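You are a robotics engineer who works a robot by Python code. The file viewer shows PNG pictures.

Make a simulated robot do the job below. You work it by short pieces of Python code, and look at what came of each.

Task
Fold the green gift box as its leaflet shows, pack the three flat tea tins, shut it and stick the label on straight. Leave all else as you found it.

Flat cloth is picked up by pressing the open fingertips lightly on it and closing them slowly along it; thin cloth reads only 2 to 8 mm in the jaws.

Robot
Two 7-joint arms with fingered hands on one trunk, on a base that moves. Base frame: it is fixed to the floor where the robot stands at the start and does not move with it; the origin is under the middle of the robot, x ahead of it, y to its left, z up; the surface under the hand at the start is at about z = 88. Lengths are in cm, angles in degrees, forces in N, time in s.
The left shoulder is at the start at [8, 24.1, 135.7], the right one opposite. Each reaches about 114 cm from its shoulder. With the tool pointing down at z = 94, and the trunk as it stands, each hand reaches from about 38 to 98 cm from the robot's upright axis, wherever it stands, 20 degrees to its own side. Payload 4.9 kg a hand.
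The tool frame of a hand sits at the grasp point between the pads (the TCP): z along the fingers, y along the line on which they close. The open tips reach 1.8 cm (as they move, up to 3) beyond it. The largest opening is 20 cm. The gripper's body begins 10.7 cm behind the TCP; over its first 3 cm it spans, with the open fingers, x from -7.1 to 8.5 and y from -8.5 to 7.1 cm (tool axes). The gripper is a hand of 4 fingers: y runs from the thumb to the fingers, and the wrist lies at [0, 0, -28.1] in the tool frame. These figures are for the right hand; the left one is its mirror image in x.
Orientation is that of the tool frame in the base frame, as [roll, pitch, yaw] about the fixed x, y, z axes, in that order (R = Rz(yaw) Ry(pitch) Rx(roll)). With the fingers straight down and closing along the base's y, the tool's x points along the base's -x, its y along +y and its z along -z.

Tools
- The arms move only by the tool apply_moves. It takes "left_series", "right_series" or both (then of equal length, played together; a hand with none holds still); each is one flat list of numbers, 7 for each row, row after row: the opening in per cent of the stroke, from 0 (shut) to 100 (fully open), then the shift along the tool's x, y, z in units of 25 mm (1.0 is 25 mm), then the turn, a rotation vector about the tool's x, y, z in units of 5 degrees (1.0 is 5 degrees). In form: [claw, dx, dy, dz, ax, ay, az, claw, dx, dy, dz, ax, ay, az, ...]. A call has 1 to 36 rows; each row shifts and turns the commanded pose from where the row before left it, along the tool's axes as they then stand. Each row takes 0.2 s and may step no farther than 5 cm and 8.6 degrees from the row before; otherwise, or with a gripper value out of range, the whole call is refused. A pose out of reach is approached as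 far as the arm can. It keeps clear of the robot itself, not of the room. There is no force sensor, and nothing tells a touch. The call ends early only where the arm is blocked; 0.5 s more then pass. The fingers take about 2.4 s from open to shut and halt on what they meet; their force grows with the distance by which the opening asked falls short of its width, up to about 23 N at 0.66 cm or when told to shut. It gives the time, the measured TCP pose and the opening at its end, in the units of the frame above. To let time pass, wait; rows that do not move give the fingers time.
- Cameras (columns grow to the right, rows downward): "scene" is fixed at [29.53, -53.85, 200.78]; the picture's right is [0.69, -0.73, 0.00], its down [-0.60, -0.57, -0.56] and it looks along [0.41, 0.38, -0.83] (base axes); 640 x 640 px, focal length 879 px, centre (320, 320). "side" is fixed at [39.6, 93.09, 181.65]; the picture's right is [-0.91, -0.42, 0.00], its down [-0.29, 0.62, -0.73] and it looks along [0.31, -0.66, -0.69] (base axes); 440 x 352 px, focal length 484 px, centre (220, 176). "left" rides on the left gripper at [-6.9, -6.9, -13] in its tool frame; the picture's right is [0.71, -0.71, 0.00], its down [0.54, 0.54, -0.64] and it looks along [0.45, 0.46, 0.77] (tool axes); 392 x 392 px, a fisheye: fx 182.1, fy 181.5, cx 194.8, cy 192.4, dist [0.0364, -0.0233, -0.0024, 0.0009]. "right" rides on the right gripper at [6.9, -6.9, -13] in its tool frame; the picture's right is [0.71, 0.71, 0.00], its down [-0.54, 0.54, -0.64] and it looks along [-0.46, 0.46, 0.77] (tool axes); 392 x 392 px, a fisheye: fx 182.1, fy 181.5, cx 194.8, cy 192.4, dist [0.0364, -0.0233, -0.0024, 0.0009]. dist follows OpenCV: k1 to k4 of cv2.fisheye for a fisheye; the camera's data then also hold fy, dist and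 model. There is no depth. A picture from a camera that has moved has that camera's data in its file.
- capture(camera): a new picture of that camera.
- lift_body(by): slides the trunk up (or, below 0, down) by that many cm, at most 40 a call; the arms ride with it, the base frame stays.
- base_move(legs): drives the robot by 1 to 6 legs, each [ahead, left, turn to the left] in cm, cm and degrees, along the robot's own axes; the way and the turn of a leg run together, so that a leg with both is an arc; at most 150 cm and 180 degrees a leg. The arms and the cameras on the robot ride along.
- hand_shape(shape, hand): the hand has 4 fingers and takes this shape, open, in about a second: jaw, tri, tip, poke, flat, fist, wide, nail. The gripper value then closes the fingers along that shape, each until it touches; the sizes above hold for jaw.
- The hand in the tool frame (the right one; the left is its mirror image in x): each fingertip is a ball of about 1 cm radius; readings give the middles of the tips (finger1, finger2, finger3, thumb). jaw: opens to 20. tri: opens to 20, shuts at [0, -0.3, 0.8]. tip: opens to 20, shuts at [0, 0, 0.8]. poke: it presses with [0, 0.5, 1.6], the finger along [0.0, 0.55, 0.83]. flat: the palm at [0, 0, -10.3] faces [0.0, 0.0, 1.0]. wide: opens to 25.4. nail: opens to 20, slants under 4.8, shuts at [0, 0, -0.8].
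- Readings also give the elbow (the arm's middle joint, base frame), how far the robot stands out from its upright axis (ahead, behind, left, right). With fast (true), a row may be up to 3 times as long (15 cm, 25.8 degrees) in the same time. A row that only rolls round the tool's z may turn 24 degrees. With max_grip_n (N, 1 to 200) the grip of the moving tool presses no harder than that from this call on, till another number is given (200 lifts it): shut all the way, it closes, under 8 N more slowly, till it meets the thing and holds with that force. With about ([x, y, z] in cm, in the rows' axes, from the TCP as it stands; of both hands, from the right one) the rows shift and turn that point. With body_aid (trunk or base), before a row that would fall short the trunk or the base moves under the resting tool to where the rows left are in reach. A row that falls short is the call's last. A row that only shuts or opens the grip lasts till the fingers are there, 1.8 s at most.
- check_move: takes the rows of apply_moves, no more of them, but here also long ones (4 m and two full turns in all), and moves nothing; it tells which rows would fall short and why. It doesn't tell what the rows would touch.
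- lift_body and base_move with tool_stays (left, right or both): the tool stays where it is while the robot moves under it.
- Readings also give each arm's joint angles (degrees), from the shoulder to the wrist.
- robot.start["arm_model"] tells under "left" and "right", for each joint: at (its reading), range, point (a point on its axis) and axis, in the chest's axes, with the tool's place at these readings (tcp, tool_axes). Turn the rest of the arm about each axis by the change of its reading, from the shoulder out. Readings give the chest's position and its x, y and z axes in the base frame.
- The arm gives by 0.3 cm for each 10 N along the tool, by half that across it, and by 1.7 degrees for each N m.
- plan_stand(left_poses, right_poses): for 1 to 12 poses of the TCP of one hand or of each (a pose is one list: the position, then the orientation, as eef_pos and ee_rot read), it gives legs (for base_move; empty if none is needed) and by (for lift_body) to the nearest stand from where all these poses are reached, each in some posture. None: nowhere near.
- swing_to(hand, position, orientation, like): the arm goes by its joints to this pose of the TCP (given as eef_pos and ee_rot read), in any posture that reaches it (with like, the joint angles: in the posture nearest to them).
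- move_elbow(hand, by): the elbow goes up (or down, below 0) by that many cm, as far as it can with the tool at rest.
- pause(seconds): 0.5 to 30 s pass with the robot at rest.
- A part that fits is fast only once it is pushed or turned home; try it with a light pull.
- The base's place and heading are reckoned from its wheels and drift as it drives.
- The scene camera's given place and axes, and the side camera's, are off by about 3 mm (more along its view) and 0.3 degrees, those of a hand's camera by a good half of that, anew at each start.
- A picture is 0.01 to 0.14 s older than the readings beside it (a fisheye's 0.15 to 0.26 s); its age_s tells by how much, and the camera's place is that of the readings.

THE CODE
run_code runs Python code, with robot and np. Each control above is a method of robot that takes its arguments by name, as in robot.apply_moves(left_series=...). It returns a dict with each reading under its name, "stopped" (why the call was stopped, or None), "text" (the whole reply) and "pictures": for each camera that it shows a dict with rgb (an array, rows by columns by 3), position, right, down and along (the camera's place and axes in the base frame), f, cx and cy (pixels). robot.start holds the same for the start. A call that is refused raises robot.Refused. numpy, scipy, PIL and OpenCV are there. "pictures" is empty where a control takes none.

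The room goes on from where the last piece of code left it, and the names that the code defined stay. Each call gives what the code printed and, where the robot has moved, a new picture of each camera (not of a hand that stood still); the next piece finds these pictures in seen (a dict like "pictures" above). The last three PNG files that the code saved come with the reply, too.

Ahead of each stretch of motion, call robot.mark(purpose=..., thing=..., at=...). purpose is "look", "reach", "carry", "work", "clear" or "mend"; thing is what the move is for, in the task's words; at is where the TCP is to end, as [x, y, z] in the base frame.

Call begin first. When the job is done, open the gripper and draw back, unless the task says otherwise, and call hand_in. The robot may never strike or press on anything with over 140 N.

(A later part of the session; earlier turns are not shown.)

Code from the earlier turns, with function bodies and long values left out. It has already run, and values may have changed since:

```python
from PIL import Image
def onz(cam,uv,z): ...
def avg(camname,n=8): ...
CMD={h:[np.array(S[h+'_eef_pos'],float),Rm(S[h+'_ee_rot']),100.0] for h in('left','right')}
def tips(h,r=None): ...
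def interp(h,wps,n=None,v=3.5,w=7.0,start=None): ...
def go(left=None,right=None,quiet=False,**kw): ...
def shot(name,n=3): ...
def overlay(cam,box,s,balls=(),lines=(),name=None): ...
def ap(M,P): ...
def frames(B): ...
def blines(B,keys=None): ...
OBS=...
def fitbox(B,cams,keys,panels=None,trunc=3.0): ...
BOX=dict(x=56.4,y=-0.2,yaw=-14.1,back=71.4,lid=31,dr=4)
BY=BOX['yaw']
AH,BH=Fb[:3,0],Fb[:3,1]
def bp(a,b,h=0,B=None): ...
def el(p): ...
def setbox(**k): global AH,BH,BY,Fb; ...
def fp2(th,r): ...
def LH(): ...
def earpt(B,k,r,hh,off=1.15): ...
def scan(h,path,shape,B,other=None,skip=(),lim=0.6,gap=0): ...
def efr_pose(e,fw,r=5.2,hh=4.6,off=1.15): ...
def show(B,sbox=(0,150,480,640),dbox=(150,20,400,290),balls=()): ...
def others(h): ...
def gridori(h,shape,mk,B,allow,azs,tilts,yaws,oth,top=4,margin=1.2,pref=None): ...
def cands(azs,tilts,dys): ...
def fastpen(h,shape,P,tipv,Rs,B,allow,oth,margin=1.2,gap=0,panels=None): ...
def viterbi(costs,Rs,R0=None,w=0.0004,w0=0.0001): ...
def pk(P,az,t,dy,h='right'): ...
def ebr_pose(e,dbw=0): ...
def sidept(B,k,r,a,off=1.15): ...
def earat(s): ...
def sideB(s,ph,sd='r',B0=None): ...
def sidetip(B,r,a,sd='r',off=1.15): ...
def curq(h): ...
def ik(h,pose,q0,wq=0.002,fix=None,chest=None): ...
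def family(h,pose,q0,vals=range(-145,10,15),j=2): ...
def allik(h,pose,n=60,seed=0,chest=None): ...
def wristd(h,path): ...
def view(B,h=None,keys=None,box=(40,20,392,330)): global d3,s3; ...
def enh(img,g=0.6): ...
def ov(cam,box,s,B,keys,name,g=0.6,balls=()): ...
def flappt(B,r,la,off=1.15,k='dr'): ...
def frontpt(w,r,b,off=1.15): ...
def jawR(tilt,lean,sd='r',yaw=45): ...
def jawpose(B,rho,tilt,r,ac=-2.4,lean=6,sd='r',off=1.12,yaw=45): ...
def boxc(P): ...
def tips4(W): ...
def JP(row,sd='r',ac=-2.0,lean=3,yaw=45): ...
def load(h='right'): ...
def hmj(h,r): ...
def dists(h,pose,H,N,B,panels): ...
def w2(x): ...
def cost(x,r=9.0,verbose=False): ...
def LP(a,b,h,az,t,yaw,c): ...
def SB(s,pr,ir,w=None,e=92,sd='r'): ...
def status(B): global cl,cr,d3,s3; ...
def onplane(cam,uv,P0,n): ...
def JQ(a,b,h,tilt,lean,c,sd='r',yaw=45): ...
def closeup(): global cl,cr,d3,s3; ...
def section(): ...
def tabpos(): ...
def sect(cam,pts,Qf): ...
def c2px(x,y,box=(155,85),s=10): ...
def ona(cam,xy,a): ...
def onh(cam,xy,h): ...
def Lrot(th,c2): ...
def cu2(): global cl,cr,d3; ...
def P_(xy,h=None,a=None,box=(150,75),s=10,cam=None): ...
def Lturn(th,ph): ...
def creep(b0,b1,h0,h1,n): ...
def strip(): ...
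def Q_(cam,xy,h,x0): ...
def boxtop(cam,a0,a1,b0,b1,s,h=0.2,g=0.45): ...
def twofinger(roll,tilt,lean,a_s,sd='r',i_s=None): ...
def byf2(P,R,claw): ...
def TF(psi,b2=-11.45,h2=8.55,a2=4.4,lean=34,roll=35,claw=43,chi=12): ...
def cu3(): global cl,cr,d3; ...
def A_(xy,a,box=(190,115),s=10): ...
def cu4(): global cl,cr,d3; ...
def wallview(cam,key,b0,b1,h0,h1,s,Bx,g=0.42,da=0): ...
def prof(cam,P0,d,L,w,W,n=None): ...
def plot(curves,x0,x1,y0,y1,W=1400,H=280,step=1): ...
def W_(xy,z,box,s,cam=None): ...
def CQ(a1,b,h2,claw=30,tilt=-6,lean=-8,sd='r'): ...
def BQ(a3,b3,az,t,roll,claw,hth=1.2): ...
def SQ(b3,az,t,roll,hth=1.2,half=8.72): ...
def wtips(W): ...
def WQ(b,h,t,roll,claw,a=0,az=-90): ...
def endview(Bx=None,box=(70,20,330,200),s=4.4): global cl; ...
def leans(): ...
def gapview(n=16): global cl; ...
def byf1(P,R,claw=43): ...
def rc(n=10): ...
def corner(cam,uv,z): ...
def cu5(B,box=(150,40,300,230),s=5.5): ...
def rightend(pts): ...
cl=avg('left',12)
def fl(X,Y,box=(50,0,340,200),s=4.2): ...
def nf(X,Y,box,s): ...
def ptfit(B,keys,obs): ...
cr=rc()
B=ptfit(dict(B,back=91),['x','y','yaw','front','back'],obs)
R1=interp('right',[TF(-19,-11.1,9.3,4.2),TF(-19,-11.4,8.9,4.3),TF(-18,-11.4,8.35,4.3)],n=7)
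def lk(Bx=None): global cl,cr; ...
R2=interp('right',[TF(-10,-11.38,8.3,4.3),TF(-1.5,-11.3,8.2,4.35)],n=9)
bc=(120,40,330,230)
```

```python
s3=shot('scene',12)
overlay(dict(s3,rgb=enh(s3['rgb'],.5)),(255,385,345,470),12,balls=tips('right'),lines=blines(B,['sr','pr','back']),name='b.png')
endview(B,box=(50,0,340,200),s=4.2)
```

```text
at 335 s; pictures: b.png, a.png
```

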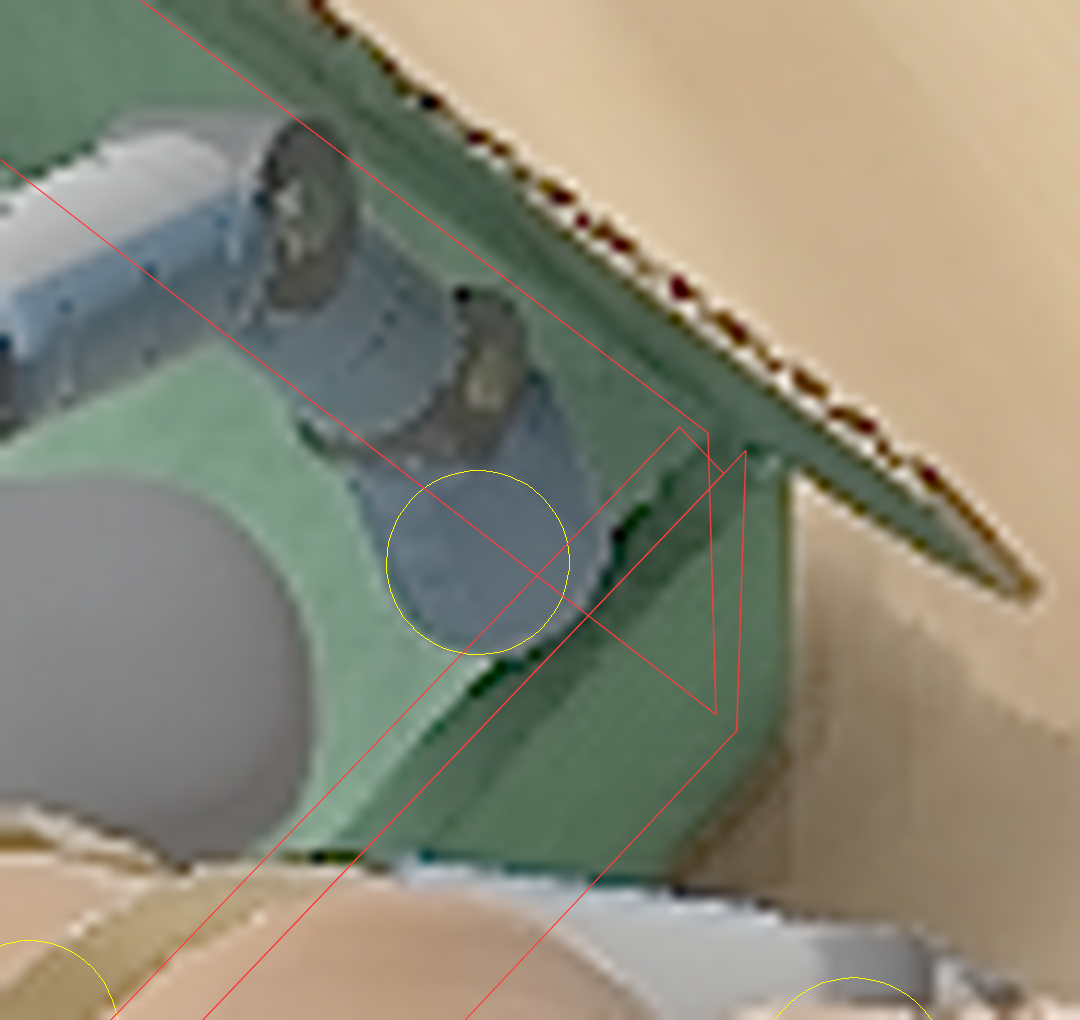

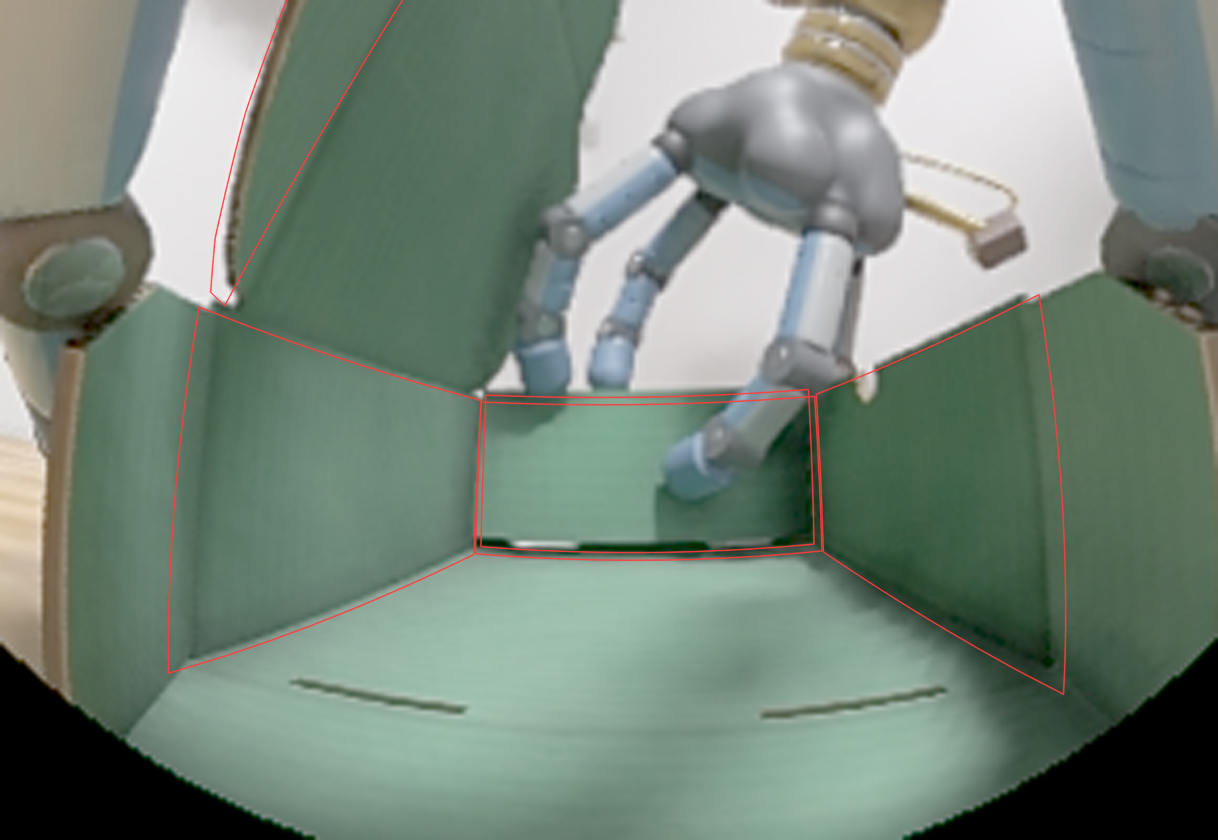

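```python
pw=bp(0.04,-12.33,0); yw=BY+1.2; o=pw+11.87*np.array([-np.sin(np.radians(yw)),np.cos(np.radians(yw)),0])
setbox(x=round(o[0],2),y=round(o[1],2),yaw=round(yw,2)); B.update(x=BOX['x'],y=BOX['y'],yaw=BY,sr=90,pr=64,ir=104); print(BOX)
print(boxc(tips('right')).round(2)[:2],boxc(tips4(CMD['right'])).round(2)[:2])
R3=[TF(-4,-10.95,8.8,4.3),TF(-6,-11.25,9.05,4.3),TF(-8,-11.5,8.95,4.3),TF(-8,-11.5,8.5,4.3),TF(-7.5,-11.45,8.1,4.3),TF(-7,-11.4,8.0,4.3)]
go(right=R3)
def lk2():
    global s3
    lk(); s3=shot('scene',10); overlay(dict(s3,rgb=enh(s3['rgb'],.5)),(255,385,345,470),11,balls=tips('right'),lines=blines(B,['sr','pr']),name='b.png')
lk2()
```

```text
{'x': np.float64(60.87), 'y': np.float64(-5.5), 'yaw': 4.01, 'back': 90, 'lid': 22, 'dr': 4, 'front': 90, 'efr': 90, 'ebr': 90, 'sr': 89, 'pr': 68, 'ir': 92, 'dl': 17.86, 'efl': 22, 'ebl': 22}
[[ -1.82  -9.16   4.39]
 [  4.18 -10.75   8.66]] [[ -1.72  -9.34   3.97]
 [  4.33 -10.93   8.1 ]]
t 336.6 stopped None
right jaw p [ 61.28 -18.92  95.55] err [-0.07  0.2   0.62] rerr [ 0.6  -0.98  0.15] gap 8.67 q [34.9, 89.1, -130.0, 123.7, 34.1, -78.7, 79.7] elb [46.48, -47.12, 142.01]
   tips tool [[5.22, -0.06, 0.82], [-0.15, 5.42, 0.83], [-5.21, 0.05, 0.83], [0.04, -5.21, 0.82]]
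   tips base [[59.84, -14.81, 92.55], [65.99, -16.43, 96.85], [63.56, -23.39, 97.18], [57.63, -21.76, 93.01]]
L [[-8.15, 11.2, 4.61], [-7.54, 8.24, 20.89], [8.68, 9.35, 20.89], [8.92, 12.12, 4.34]]
R [[-1.67, -9.22, 4.45], [4.34, -11.26, 8.75], [1.43, -18.03, 9.08], [-4.37, -15.99, 4.91]] cmd [[-1.62, -9.36, 3.77], [4.3, -11.4, 7.9]]
at 337 s; pictures: scene, right, side, a.png, c.png, b.png
```

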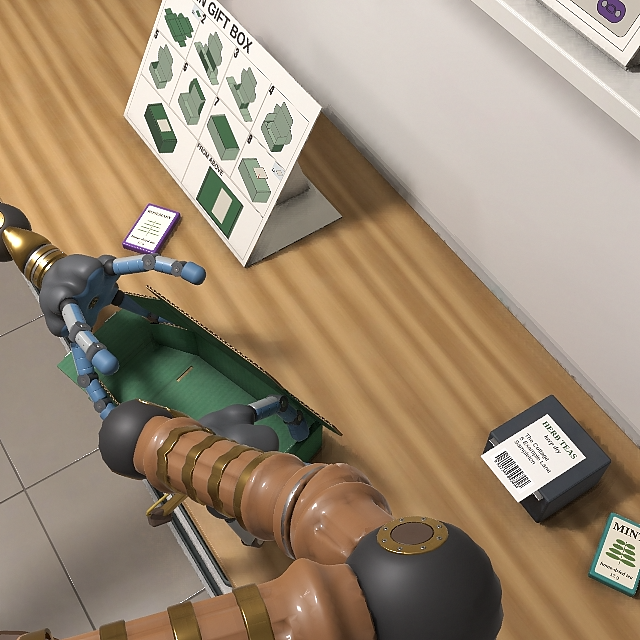

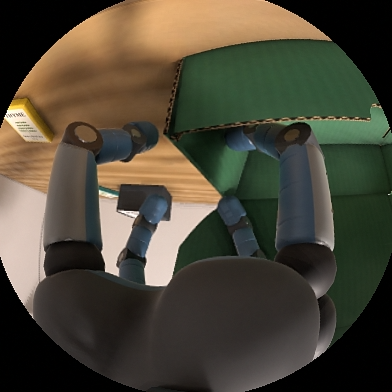

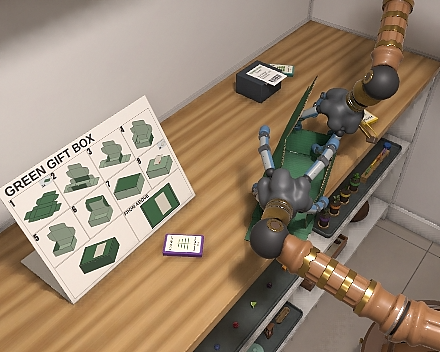

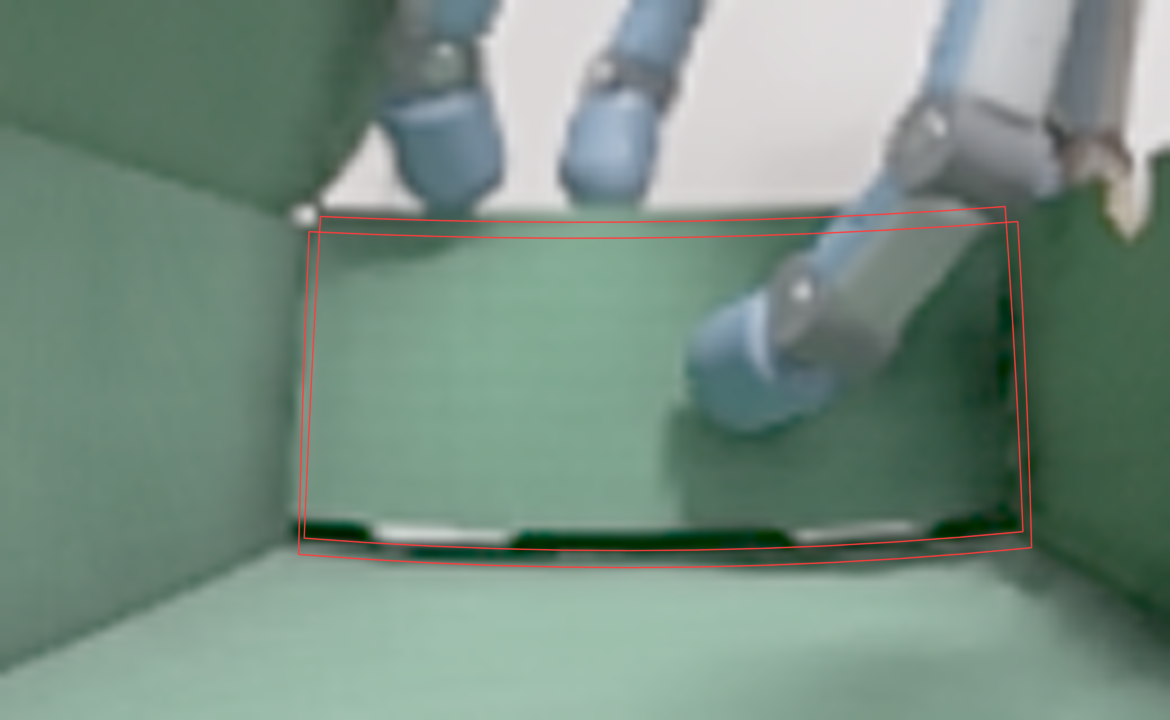

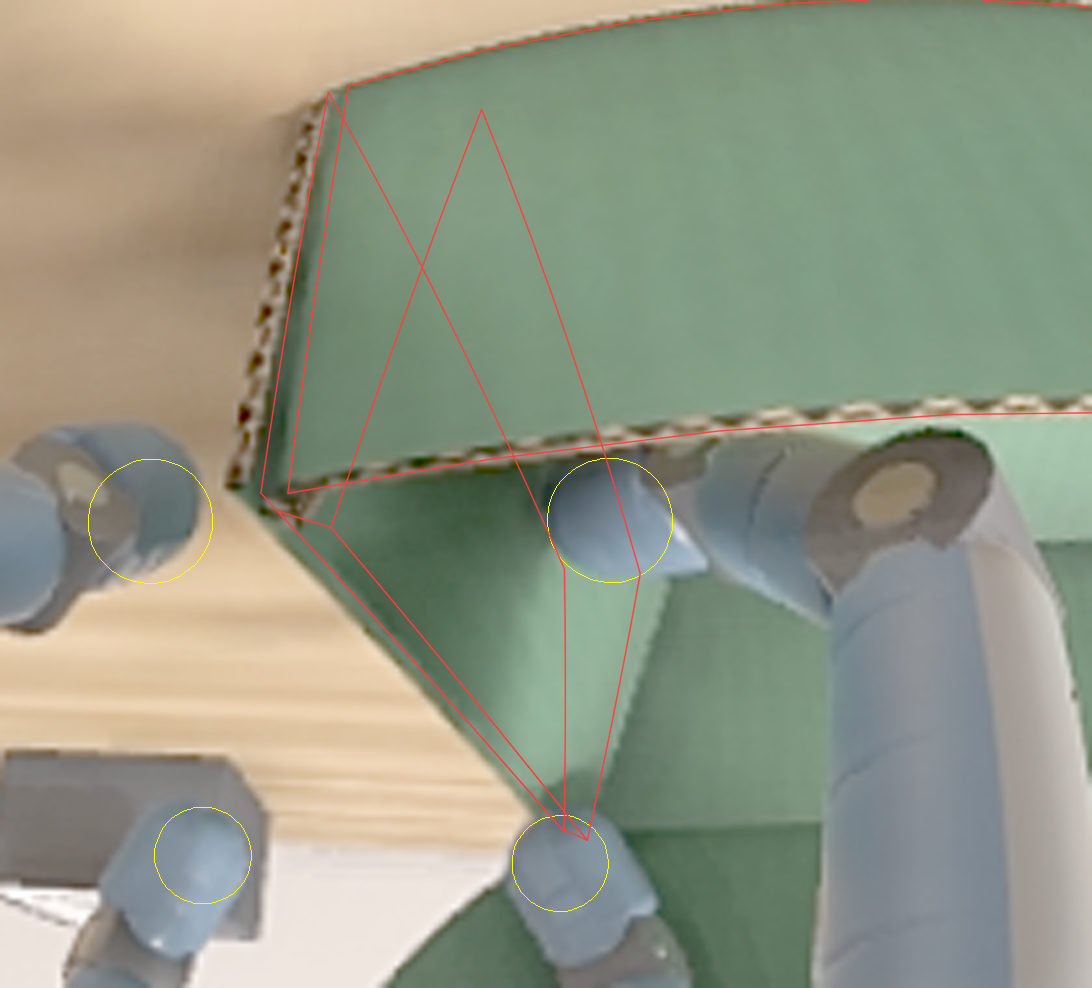

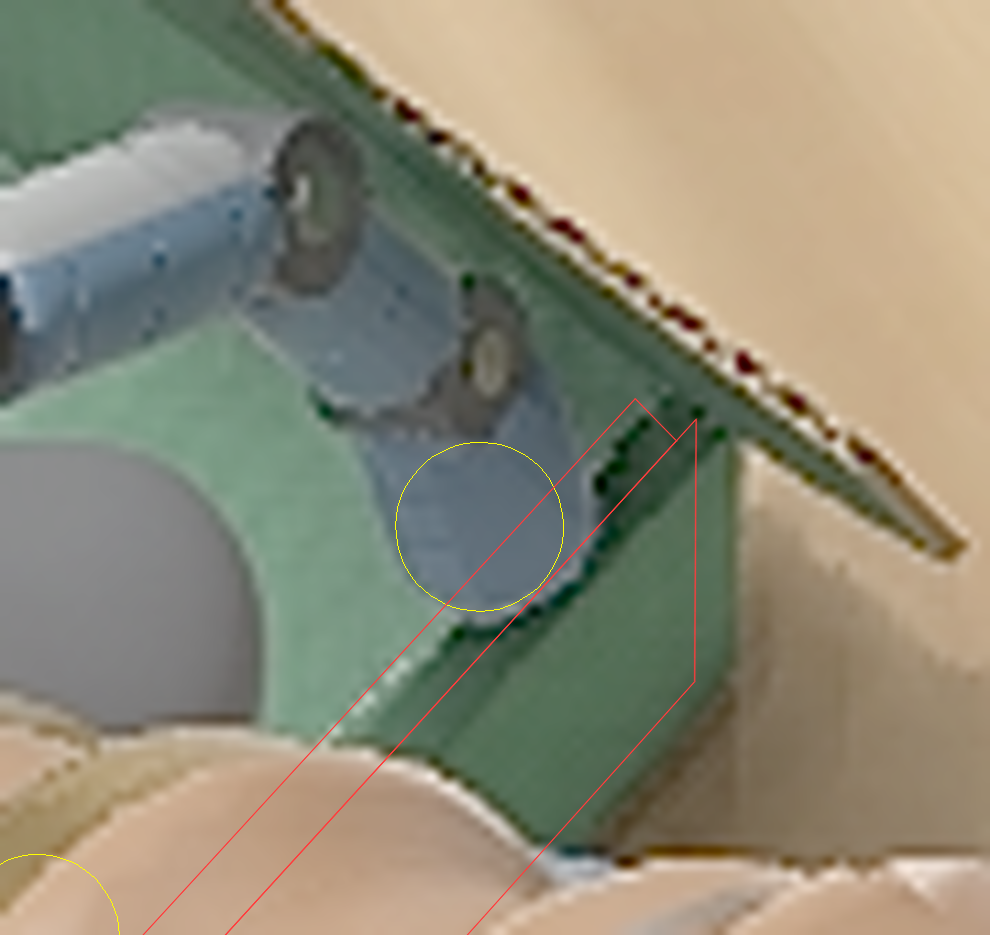

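```python
def lin(a,b,n): return [TF(*(np.array(a)+(np.array(b)-np.array(a))*s)) for s in np.arange(1,n+1)/n]
R4=lin((-7,-11.4,8.0,4.3),(1,-11.45,7.8,4.35),5)+lin((1,-11.45,7.8,4.35),(5,-11.45,7.2,4.4),7)
go(right=R4); B.update(pr=80,ir=99); lk2()
```

```text
t 339.4 stopped None
right jaw p [ 61.97 -19.6   95.14] err [-0.12  0.46  1.01] rerr [ 1.31 -1.24 -0.14] gap 8.65 q [40.4, 89.2, -131.5, 124.7, 26.4, -70.7, 69.4] elb [43.84, -50.69, 142.2]
   tips tool [[5.21, 0.09, 0.8], [-0.15, 5.41, 0.8], [-5.21, 0.05, 0.83], [0.04, -5.21, 0.82]]
   tips base [[59.85, -15.75, 92.23], [66.04, -16.22, 96.52], [65.1, -23.53, 96.76], [58.99, -23.1, 92.55]]
L [[-8.52, 11.01, 4.82], [-7.71, 8.24, 21.1], [8.51, 9.36, 21.09], [8.6, 12.19, 4.56]]
R [[-1.74, -10.15, 4.13], [4.41, -11.06, 8.42], [2.96, -18.28, 8.66], [-3.11, -17.42, 4.45]] cmd [[-1.81, -10.69, 2.97], [4.4, -11.45, 7.1]]
at 340 s; pictures: scene, right, side, a.png, c.png, b.png
```

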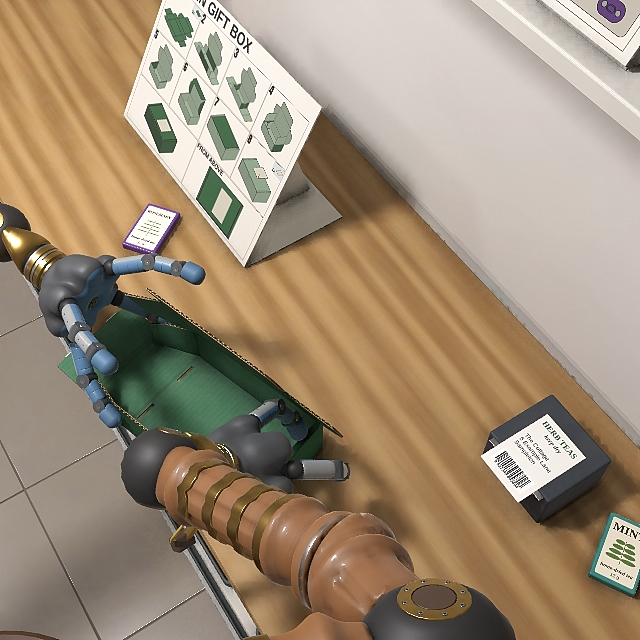

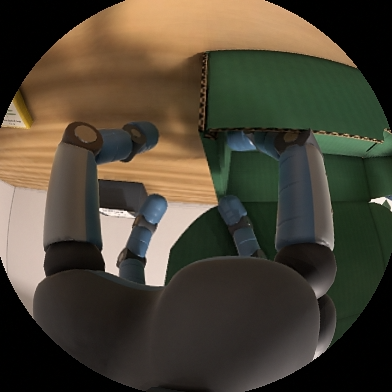

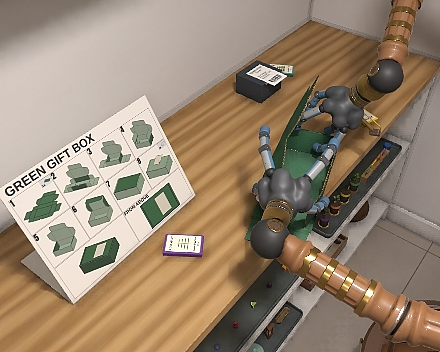

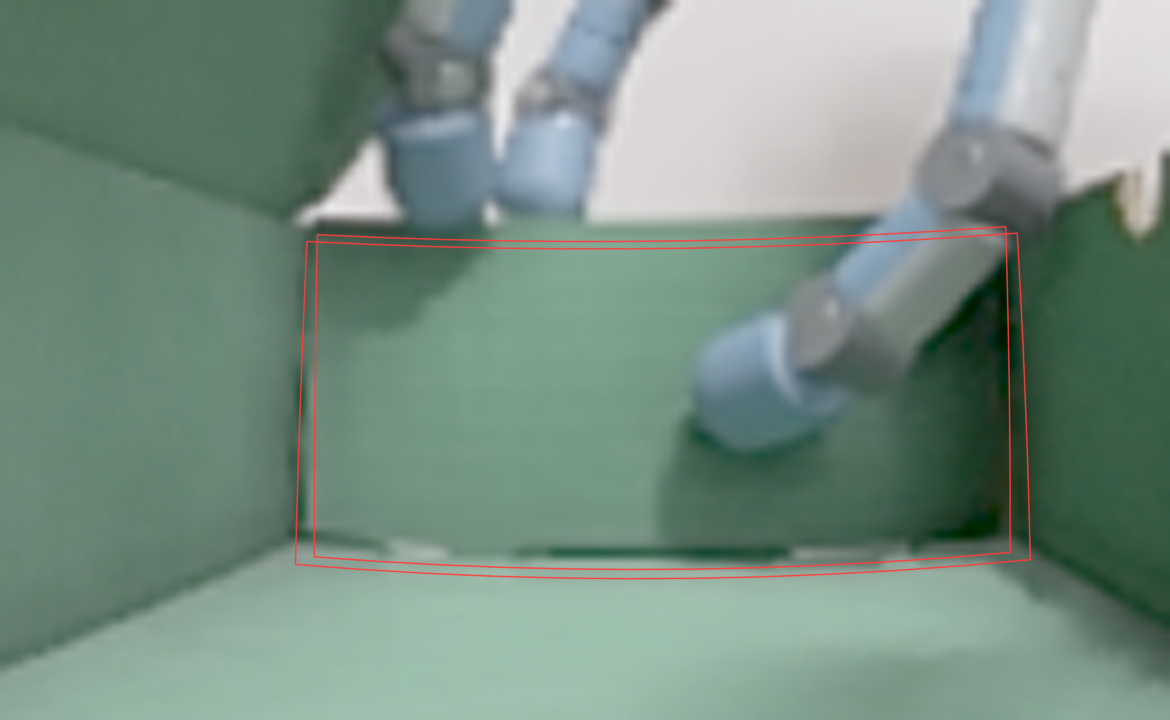

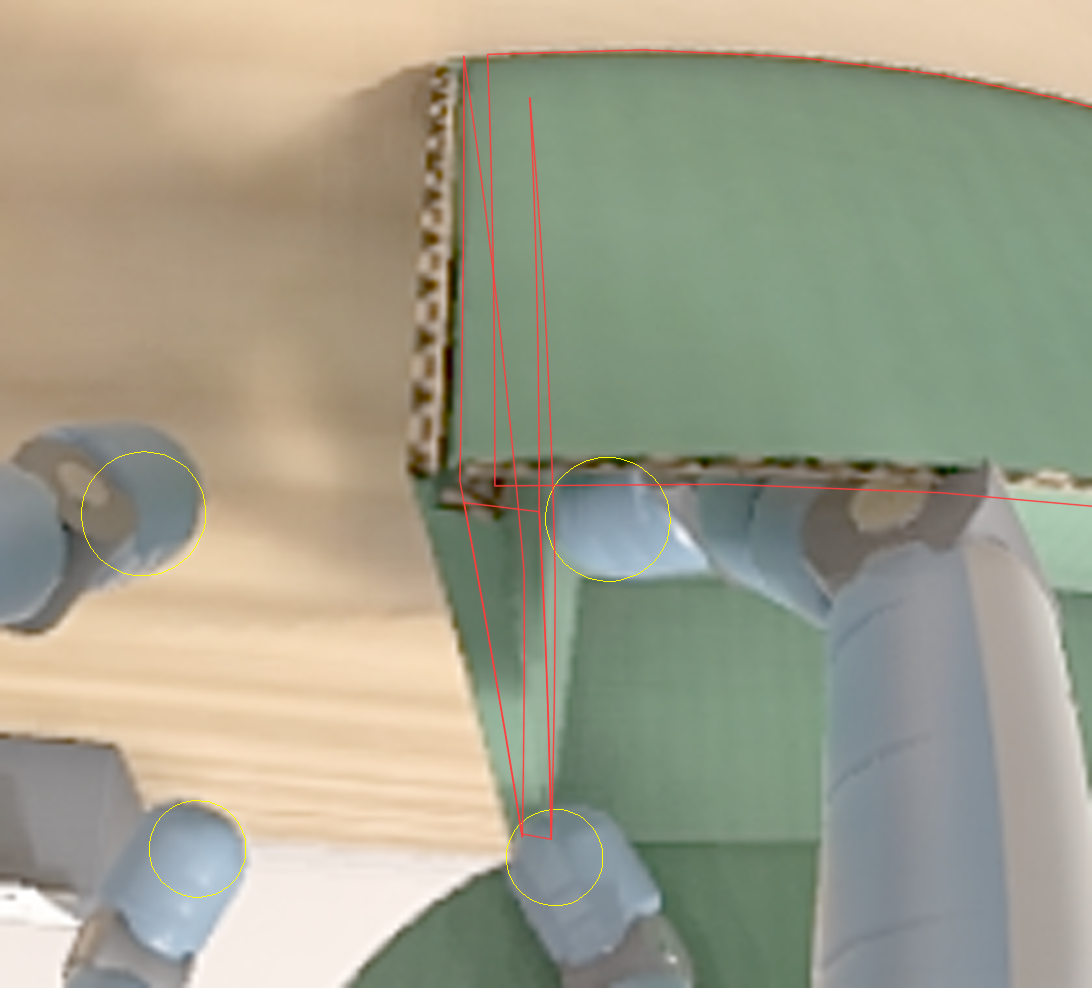

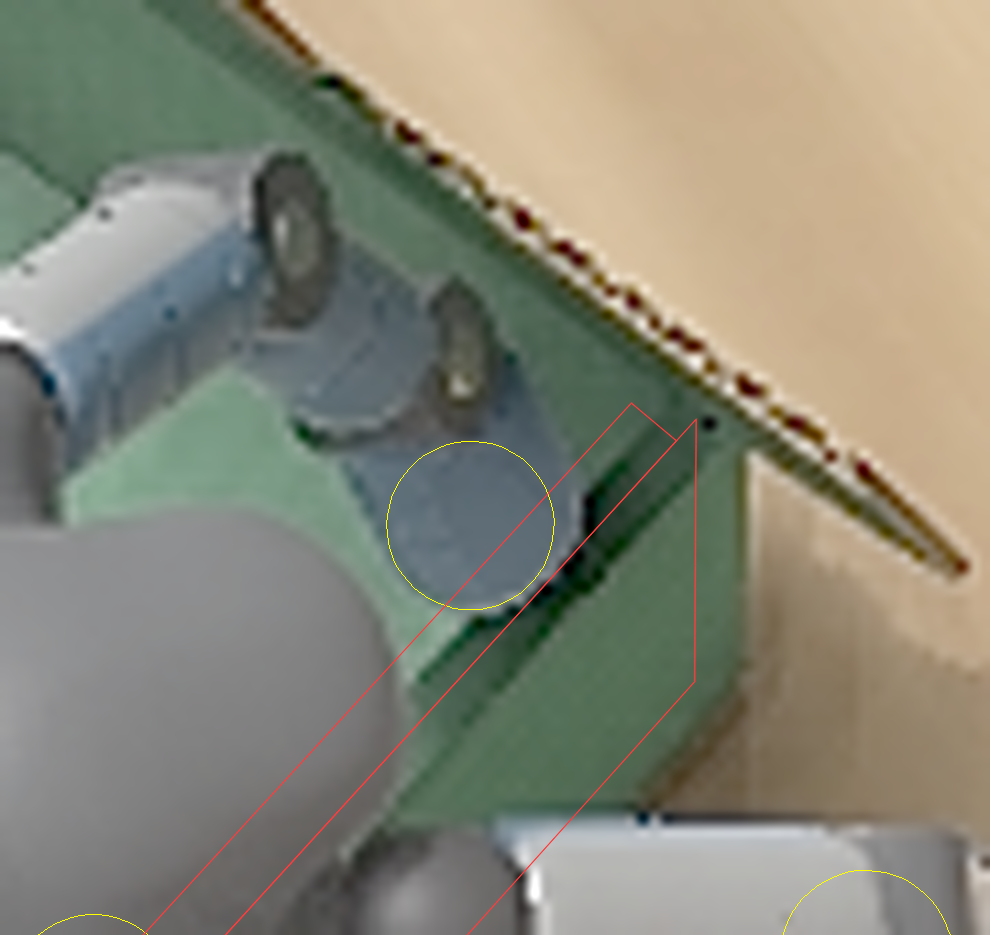

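```python
R5=lin((5,-11.45,7.2,4.4),(8.5,-11.6,7.2,4.5),5)
go(right=R5); B.update(pr=85,ir=95); lk2()
```

```text
t 341.0 stopped None
right jaw p [ 62.25 -20.41  94.26] err [-0.17  0.03  0.13] rerr [ 0.46  0.18 -0.13] gap 8.58 q [40.9, 90.2, -132.9, 124.1, 26.3, -67.2, 66.0] elb [44.04, -51.24, 142.81]
   tips tool [[5.23, -0.01, 0.73], [-0.06, 5.19, 0.86], [-5.21, 0.05, 0.83], [0.04, -5.21, 0.82]]
   tips base [[59.71, -16.8, 91.36], [65.99, -16.86, 95.33], [65.65, -24.11, 95.86], [59.43, -24.12, 91.8]]
L [[-8.17, 11.25, 4.52], [-7.99, 8.53, 21.46], [9.09, 9.5, 21.4], [8.92, 12.23, 4.4]]
R [[-1.94, -11.19, 3.26], [4.31, -11.69, 7.23], [3.47, -18.9, 7.76], [-2.74, -18.48, 3.7]] cmd [[-1.74, -11.22, 2.97], [4.5, -11.6, 7.1]]
at 341 s; pictures: scene, right, left, side, a.png, c.png, b.png
```

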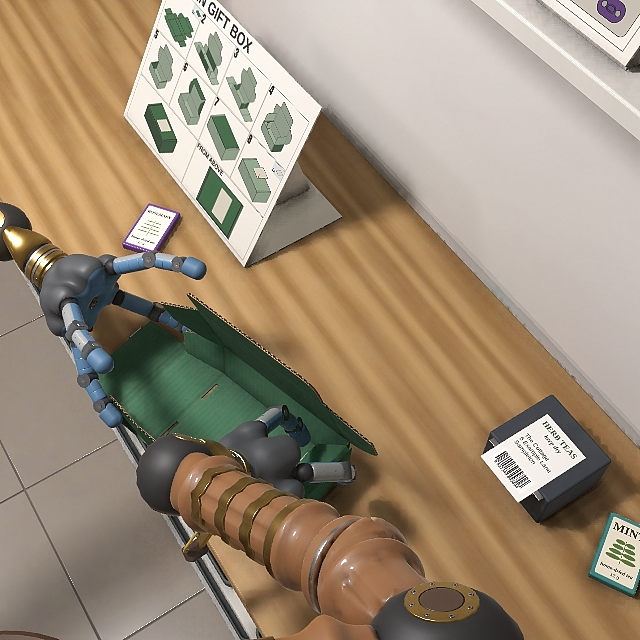

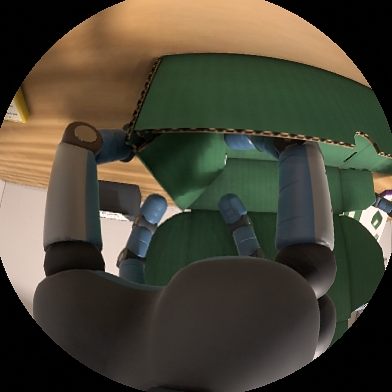

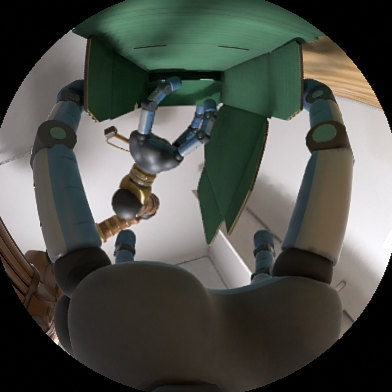

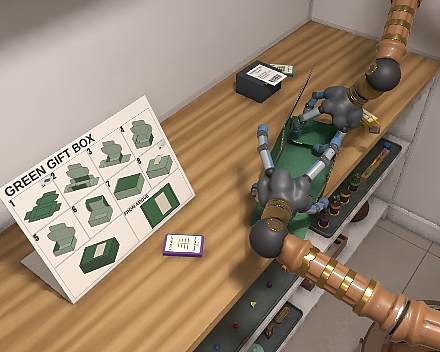

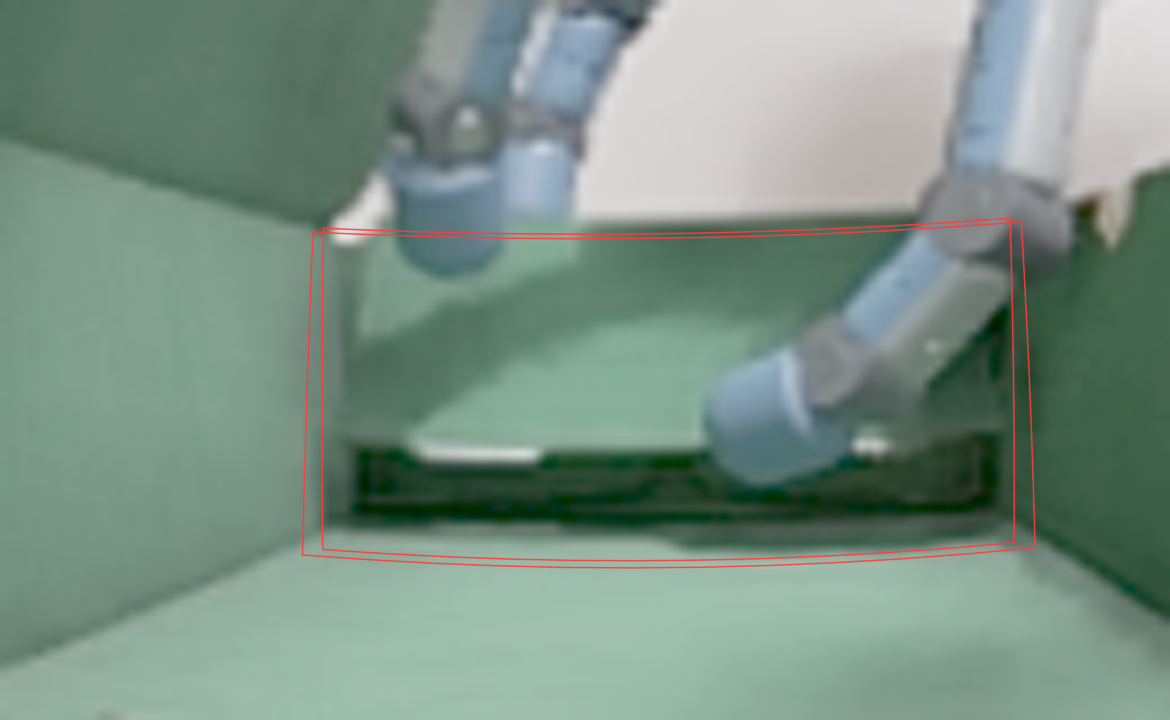

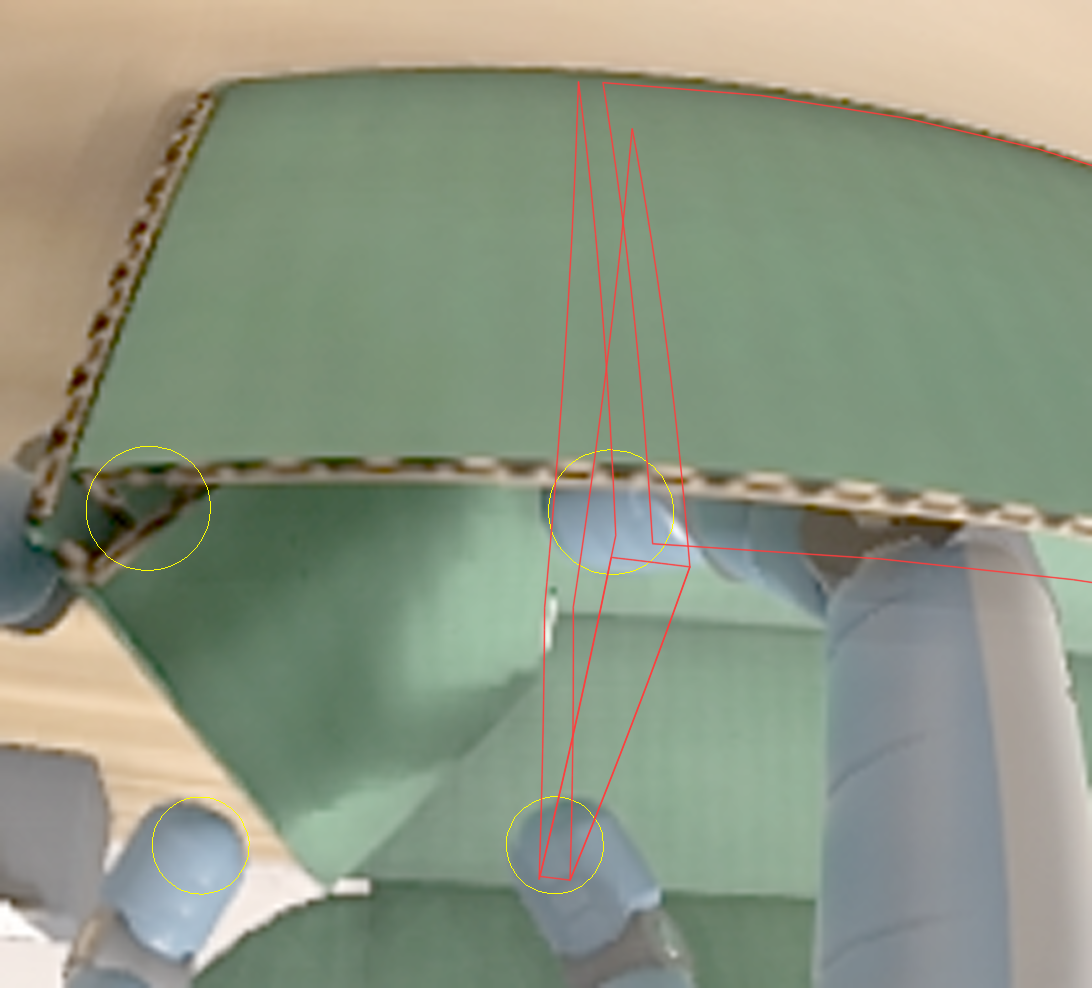

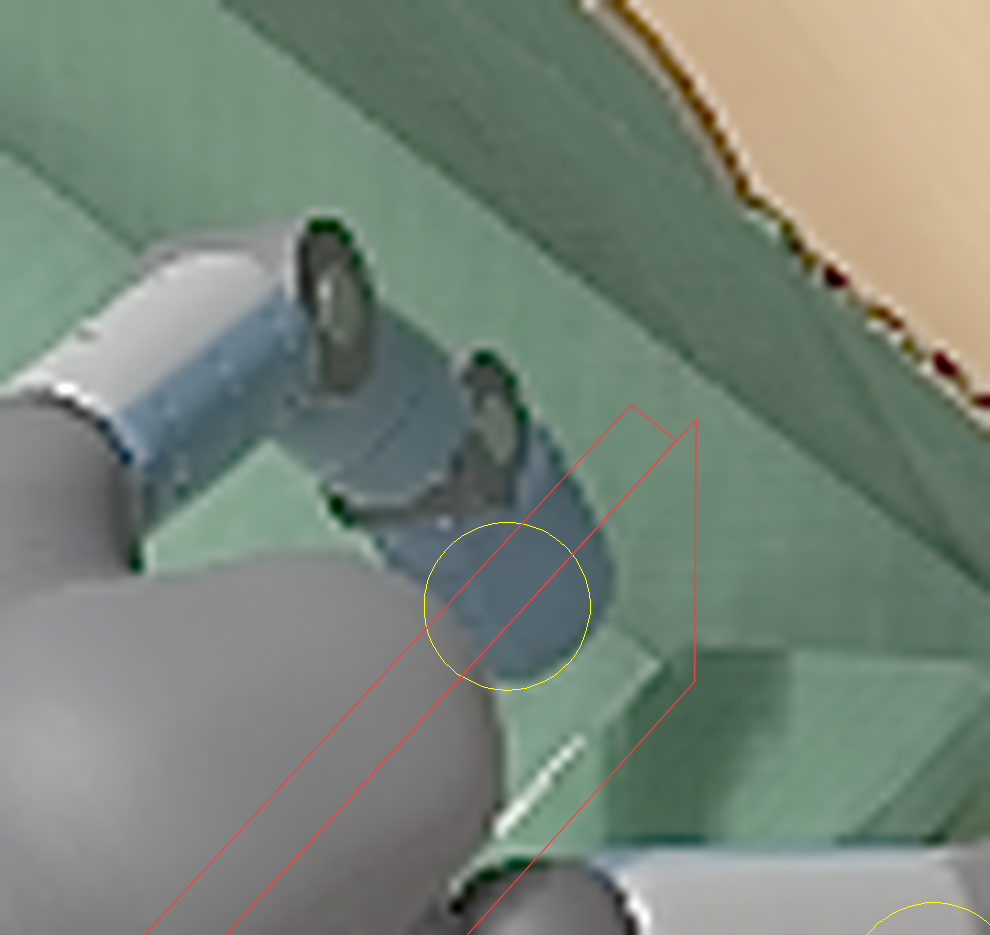

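```python
print(list(OBS))
s3=shot('scene',8); d3=shot('side',8)
B.update(x=61.3,y=-11,yaw=3,sr=87,pr=42,ir=95,front=87,back=88,lid=22)
endview(None,box=(50,0,340,200),s=4.2)
overlay(s3,(70,270,400,560),3.4,name='b.png')
```

```text
['table', 'dispenser', 'leaflet', 'wall', 'thyme', 'rosemary']
at 341 s; pictures: a.png, b.png
```

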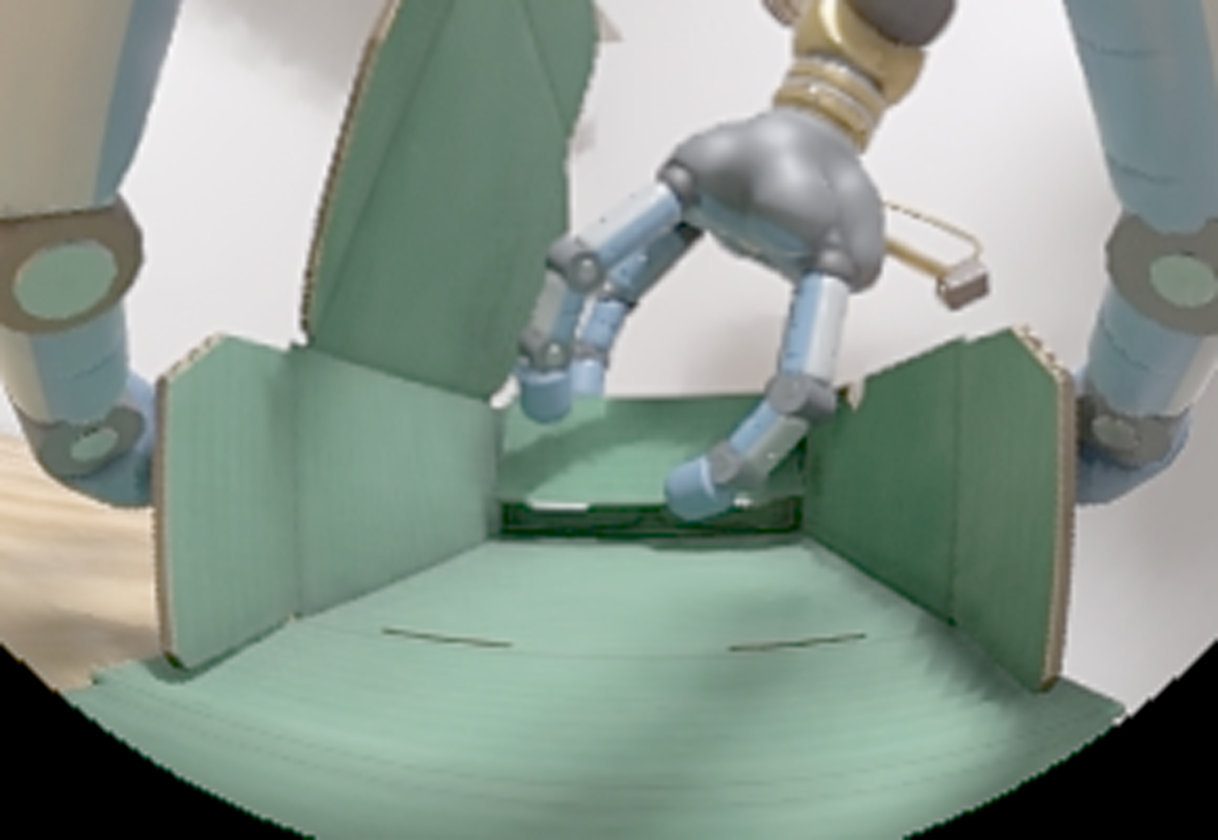

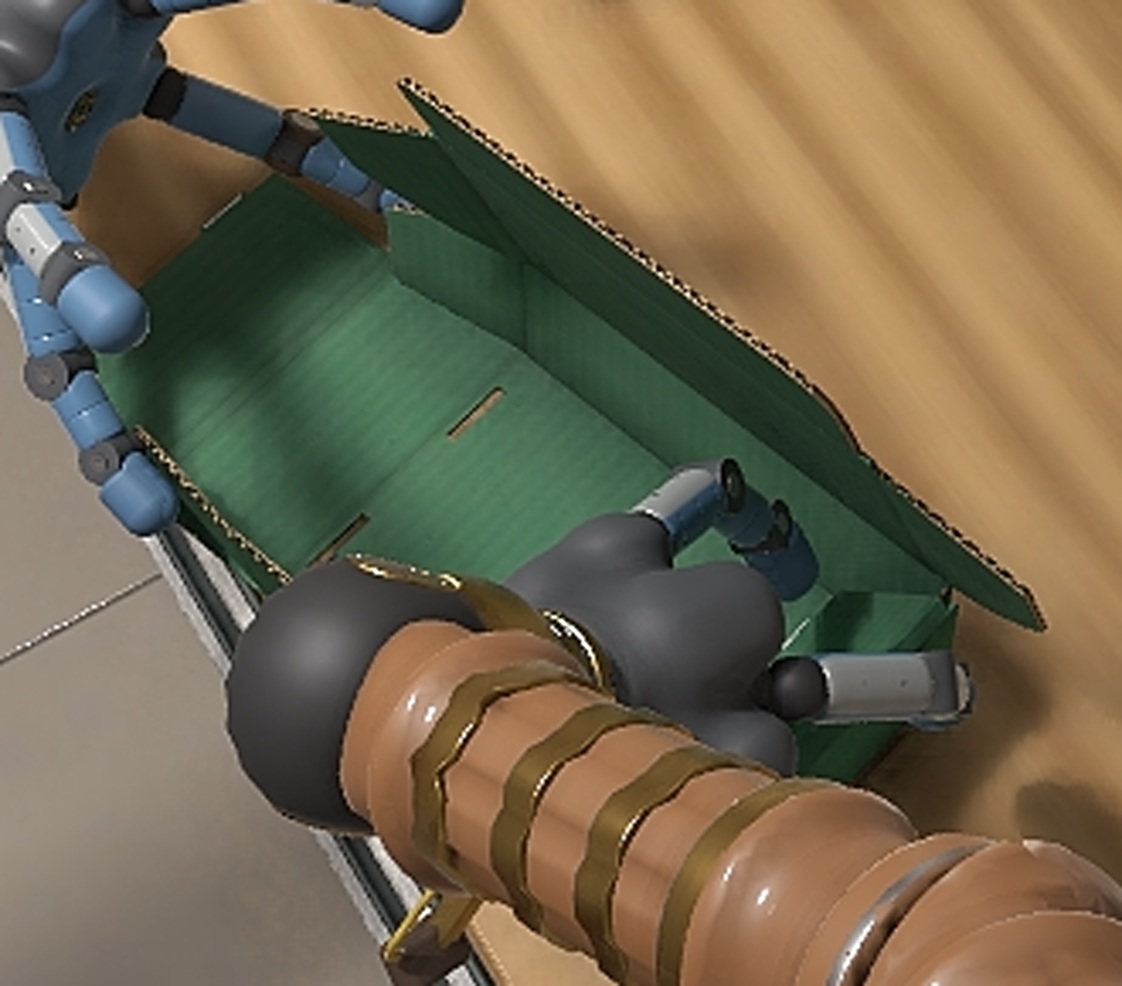

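```python
bs=(70,270,400,560)
obs=[(cl,'back',[7.33,11.55,0],fl(297,347)),(cl,'back',[0,11.55,0],fl(297,622)),(cl,'front',[7.35,-11.55,0],fl(965,340)),(cl,'front',[0,-11.55,0],fl(955,627)),
(cr,'front',[0,11.55,0],nf(232,84,bc,5.2)),(cr,'front',[7.35,11.55,0],nf(78,472,bc,5.2)),
(s3,'back',[0,11.55,0],nf(527,352,bs,3.4)),(s3,'back',[7.33,11.55,0],nf(527,262,bs,3.4)),(cr,'sr',[7.28,7.68,0],nf(35,530,bc,5.2))]
print(boxc(ap(frames(BOX)['sr'],[7.28,7.68,0])))
B=ptfit(B,['x','y','yaw','front','back','sr'],obs)
B=fitbox(B,[s3,cl],['lid','dl','dr','efl','ebl'],panels=['lid','dl','dr','efl','ebl','tuck']); print(B)
endview(B,box=(50,0,340,200),s=4.2); overlay(s3,bs,3.4,lines=blines(B),name='b.png'); overlay(dict(cr,rgb=enh(cr['rgb'],.42)),bc,5.2,balls=tips('right'),lines=blines(B,['sr','pr','ir','front']),name='c.png')
```

```text
[  7.68 -12.     7.28]
{'x': 61.35, 'y': -10.62, 'yaw': 1.78, 'front': 84.14, 'back': 86.31, 'sr': -16.3} [[-0.1, -1.0], [-0.0, -1.6], [-0.1, -0.4], [0.5, -3.0], [0.2, -1.3], [-0.4, 0.3], [1.6, 0.9], [-0.4, -1.0], [13.9, 0.6]]
{'x': 61.35, 'y': -10.62, 'yaw': 1.78, 'back': 86.31, 'lid': 19.12, 'dr': -8.71, 'front': 84.14, 'efr': 90, 'ebr': 90, 'sr': -16.3, 'pr': 42, 'ir': 95, 'dl': 18.23, 'efl': 8.26, 'ebl': 10.45}
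at 341 s; pictures: a.png, b.png, c.png
```

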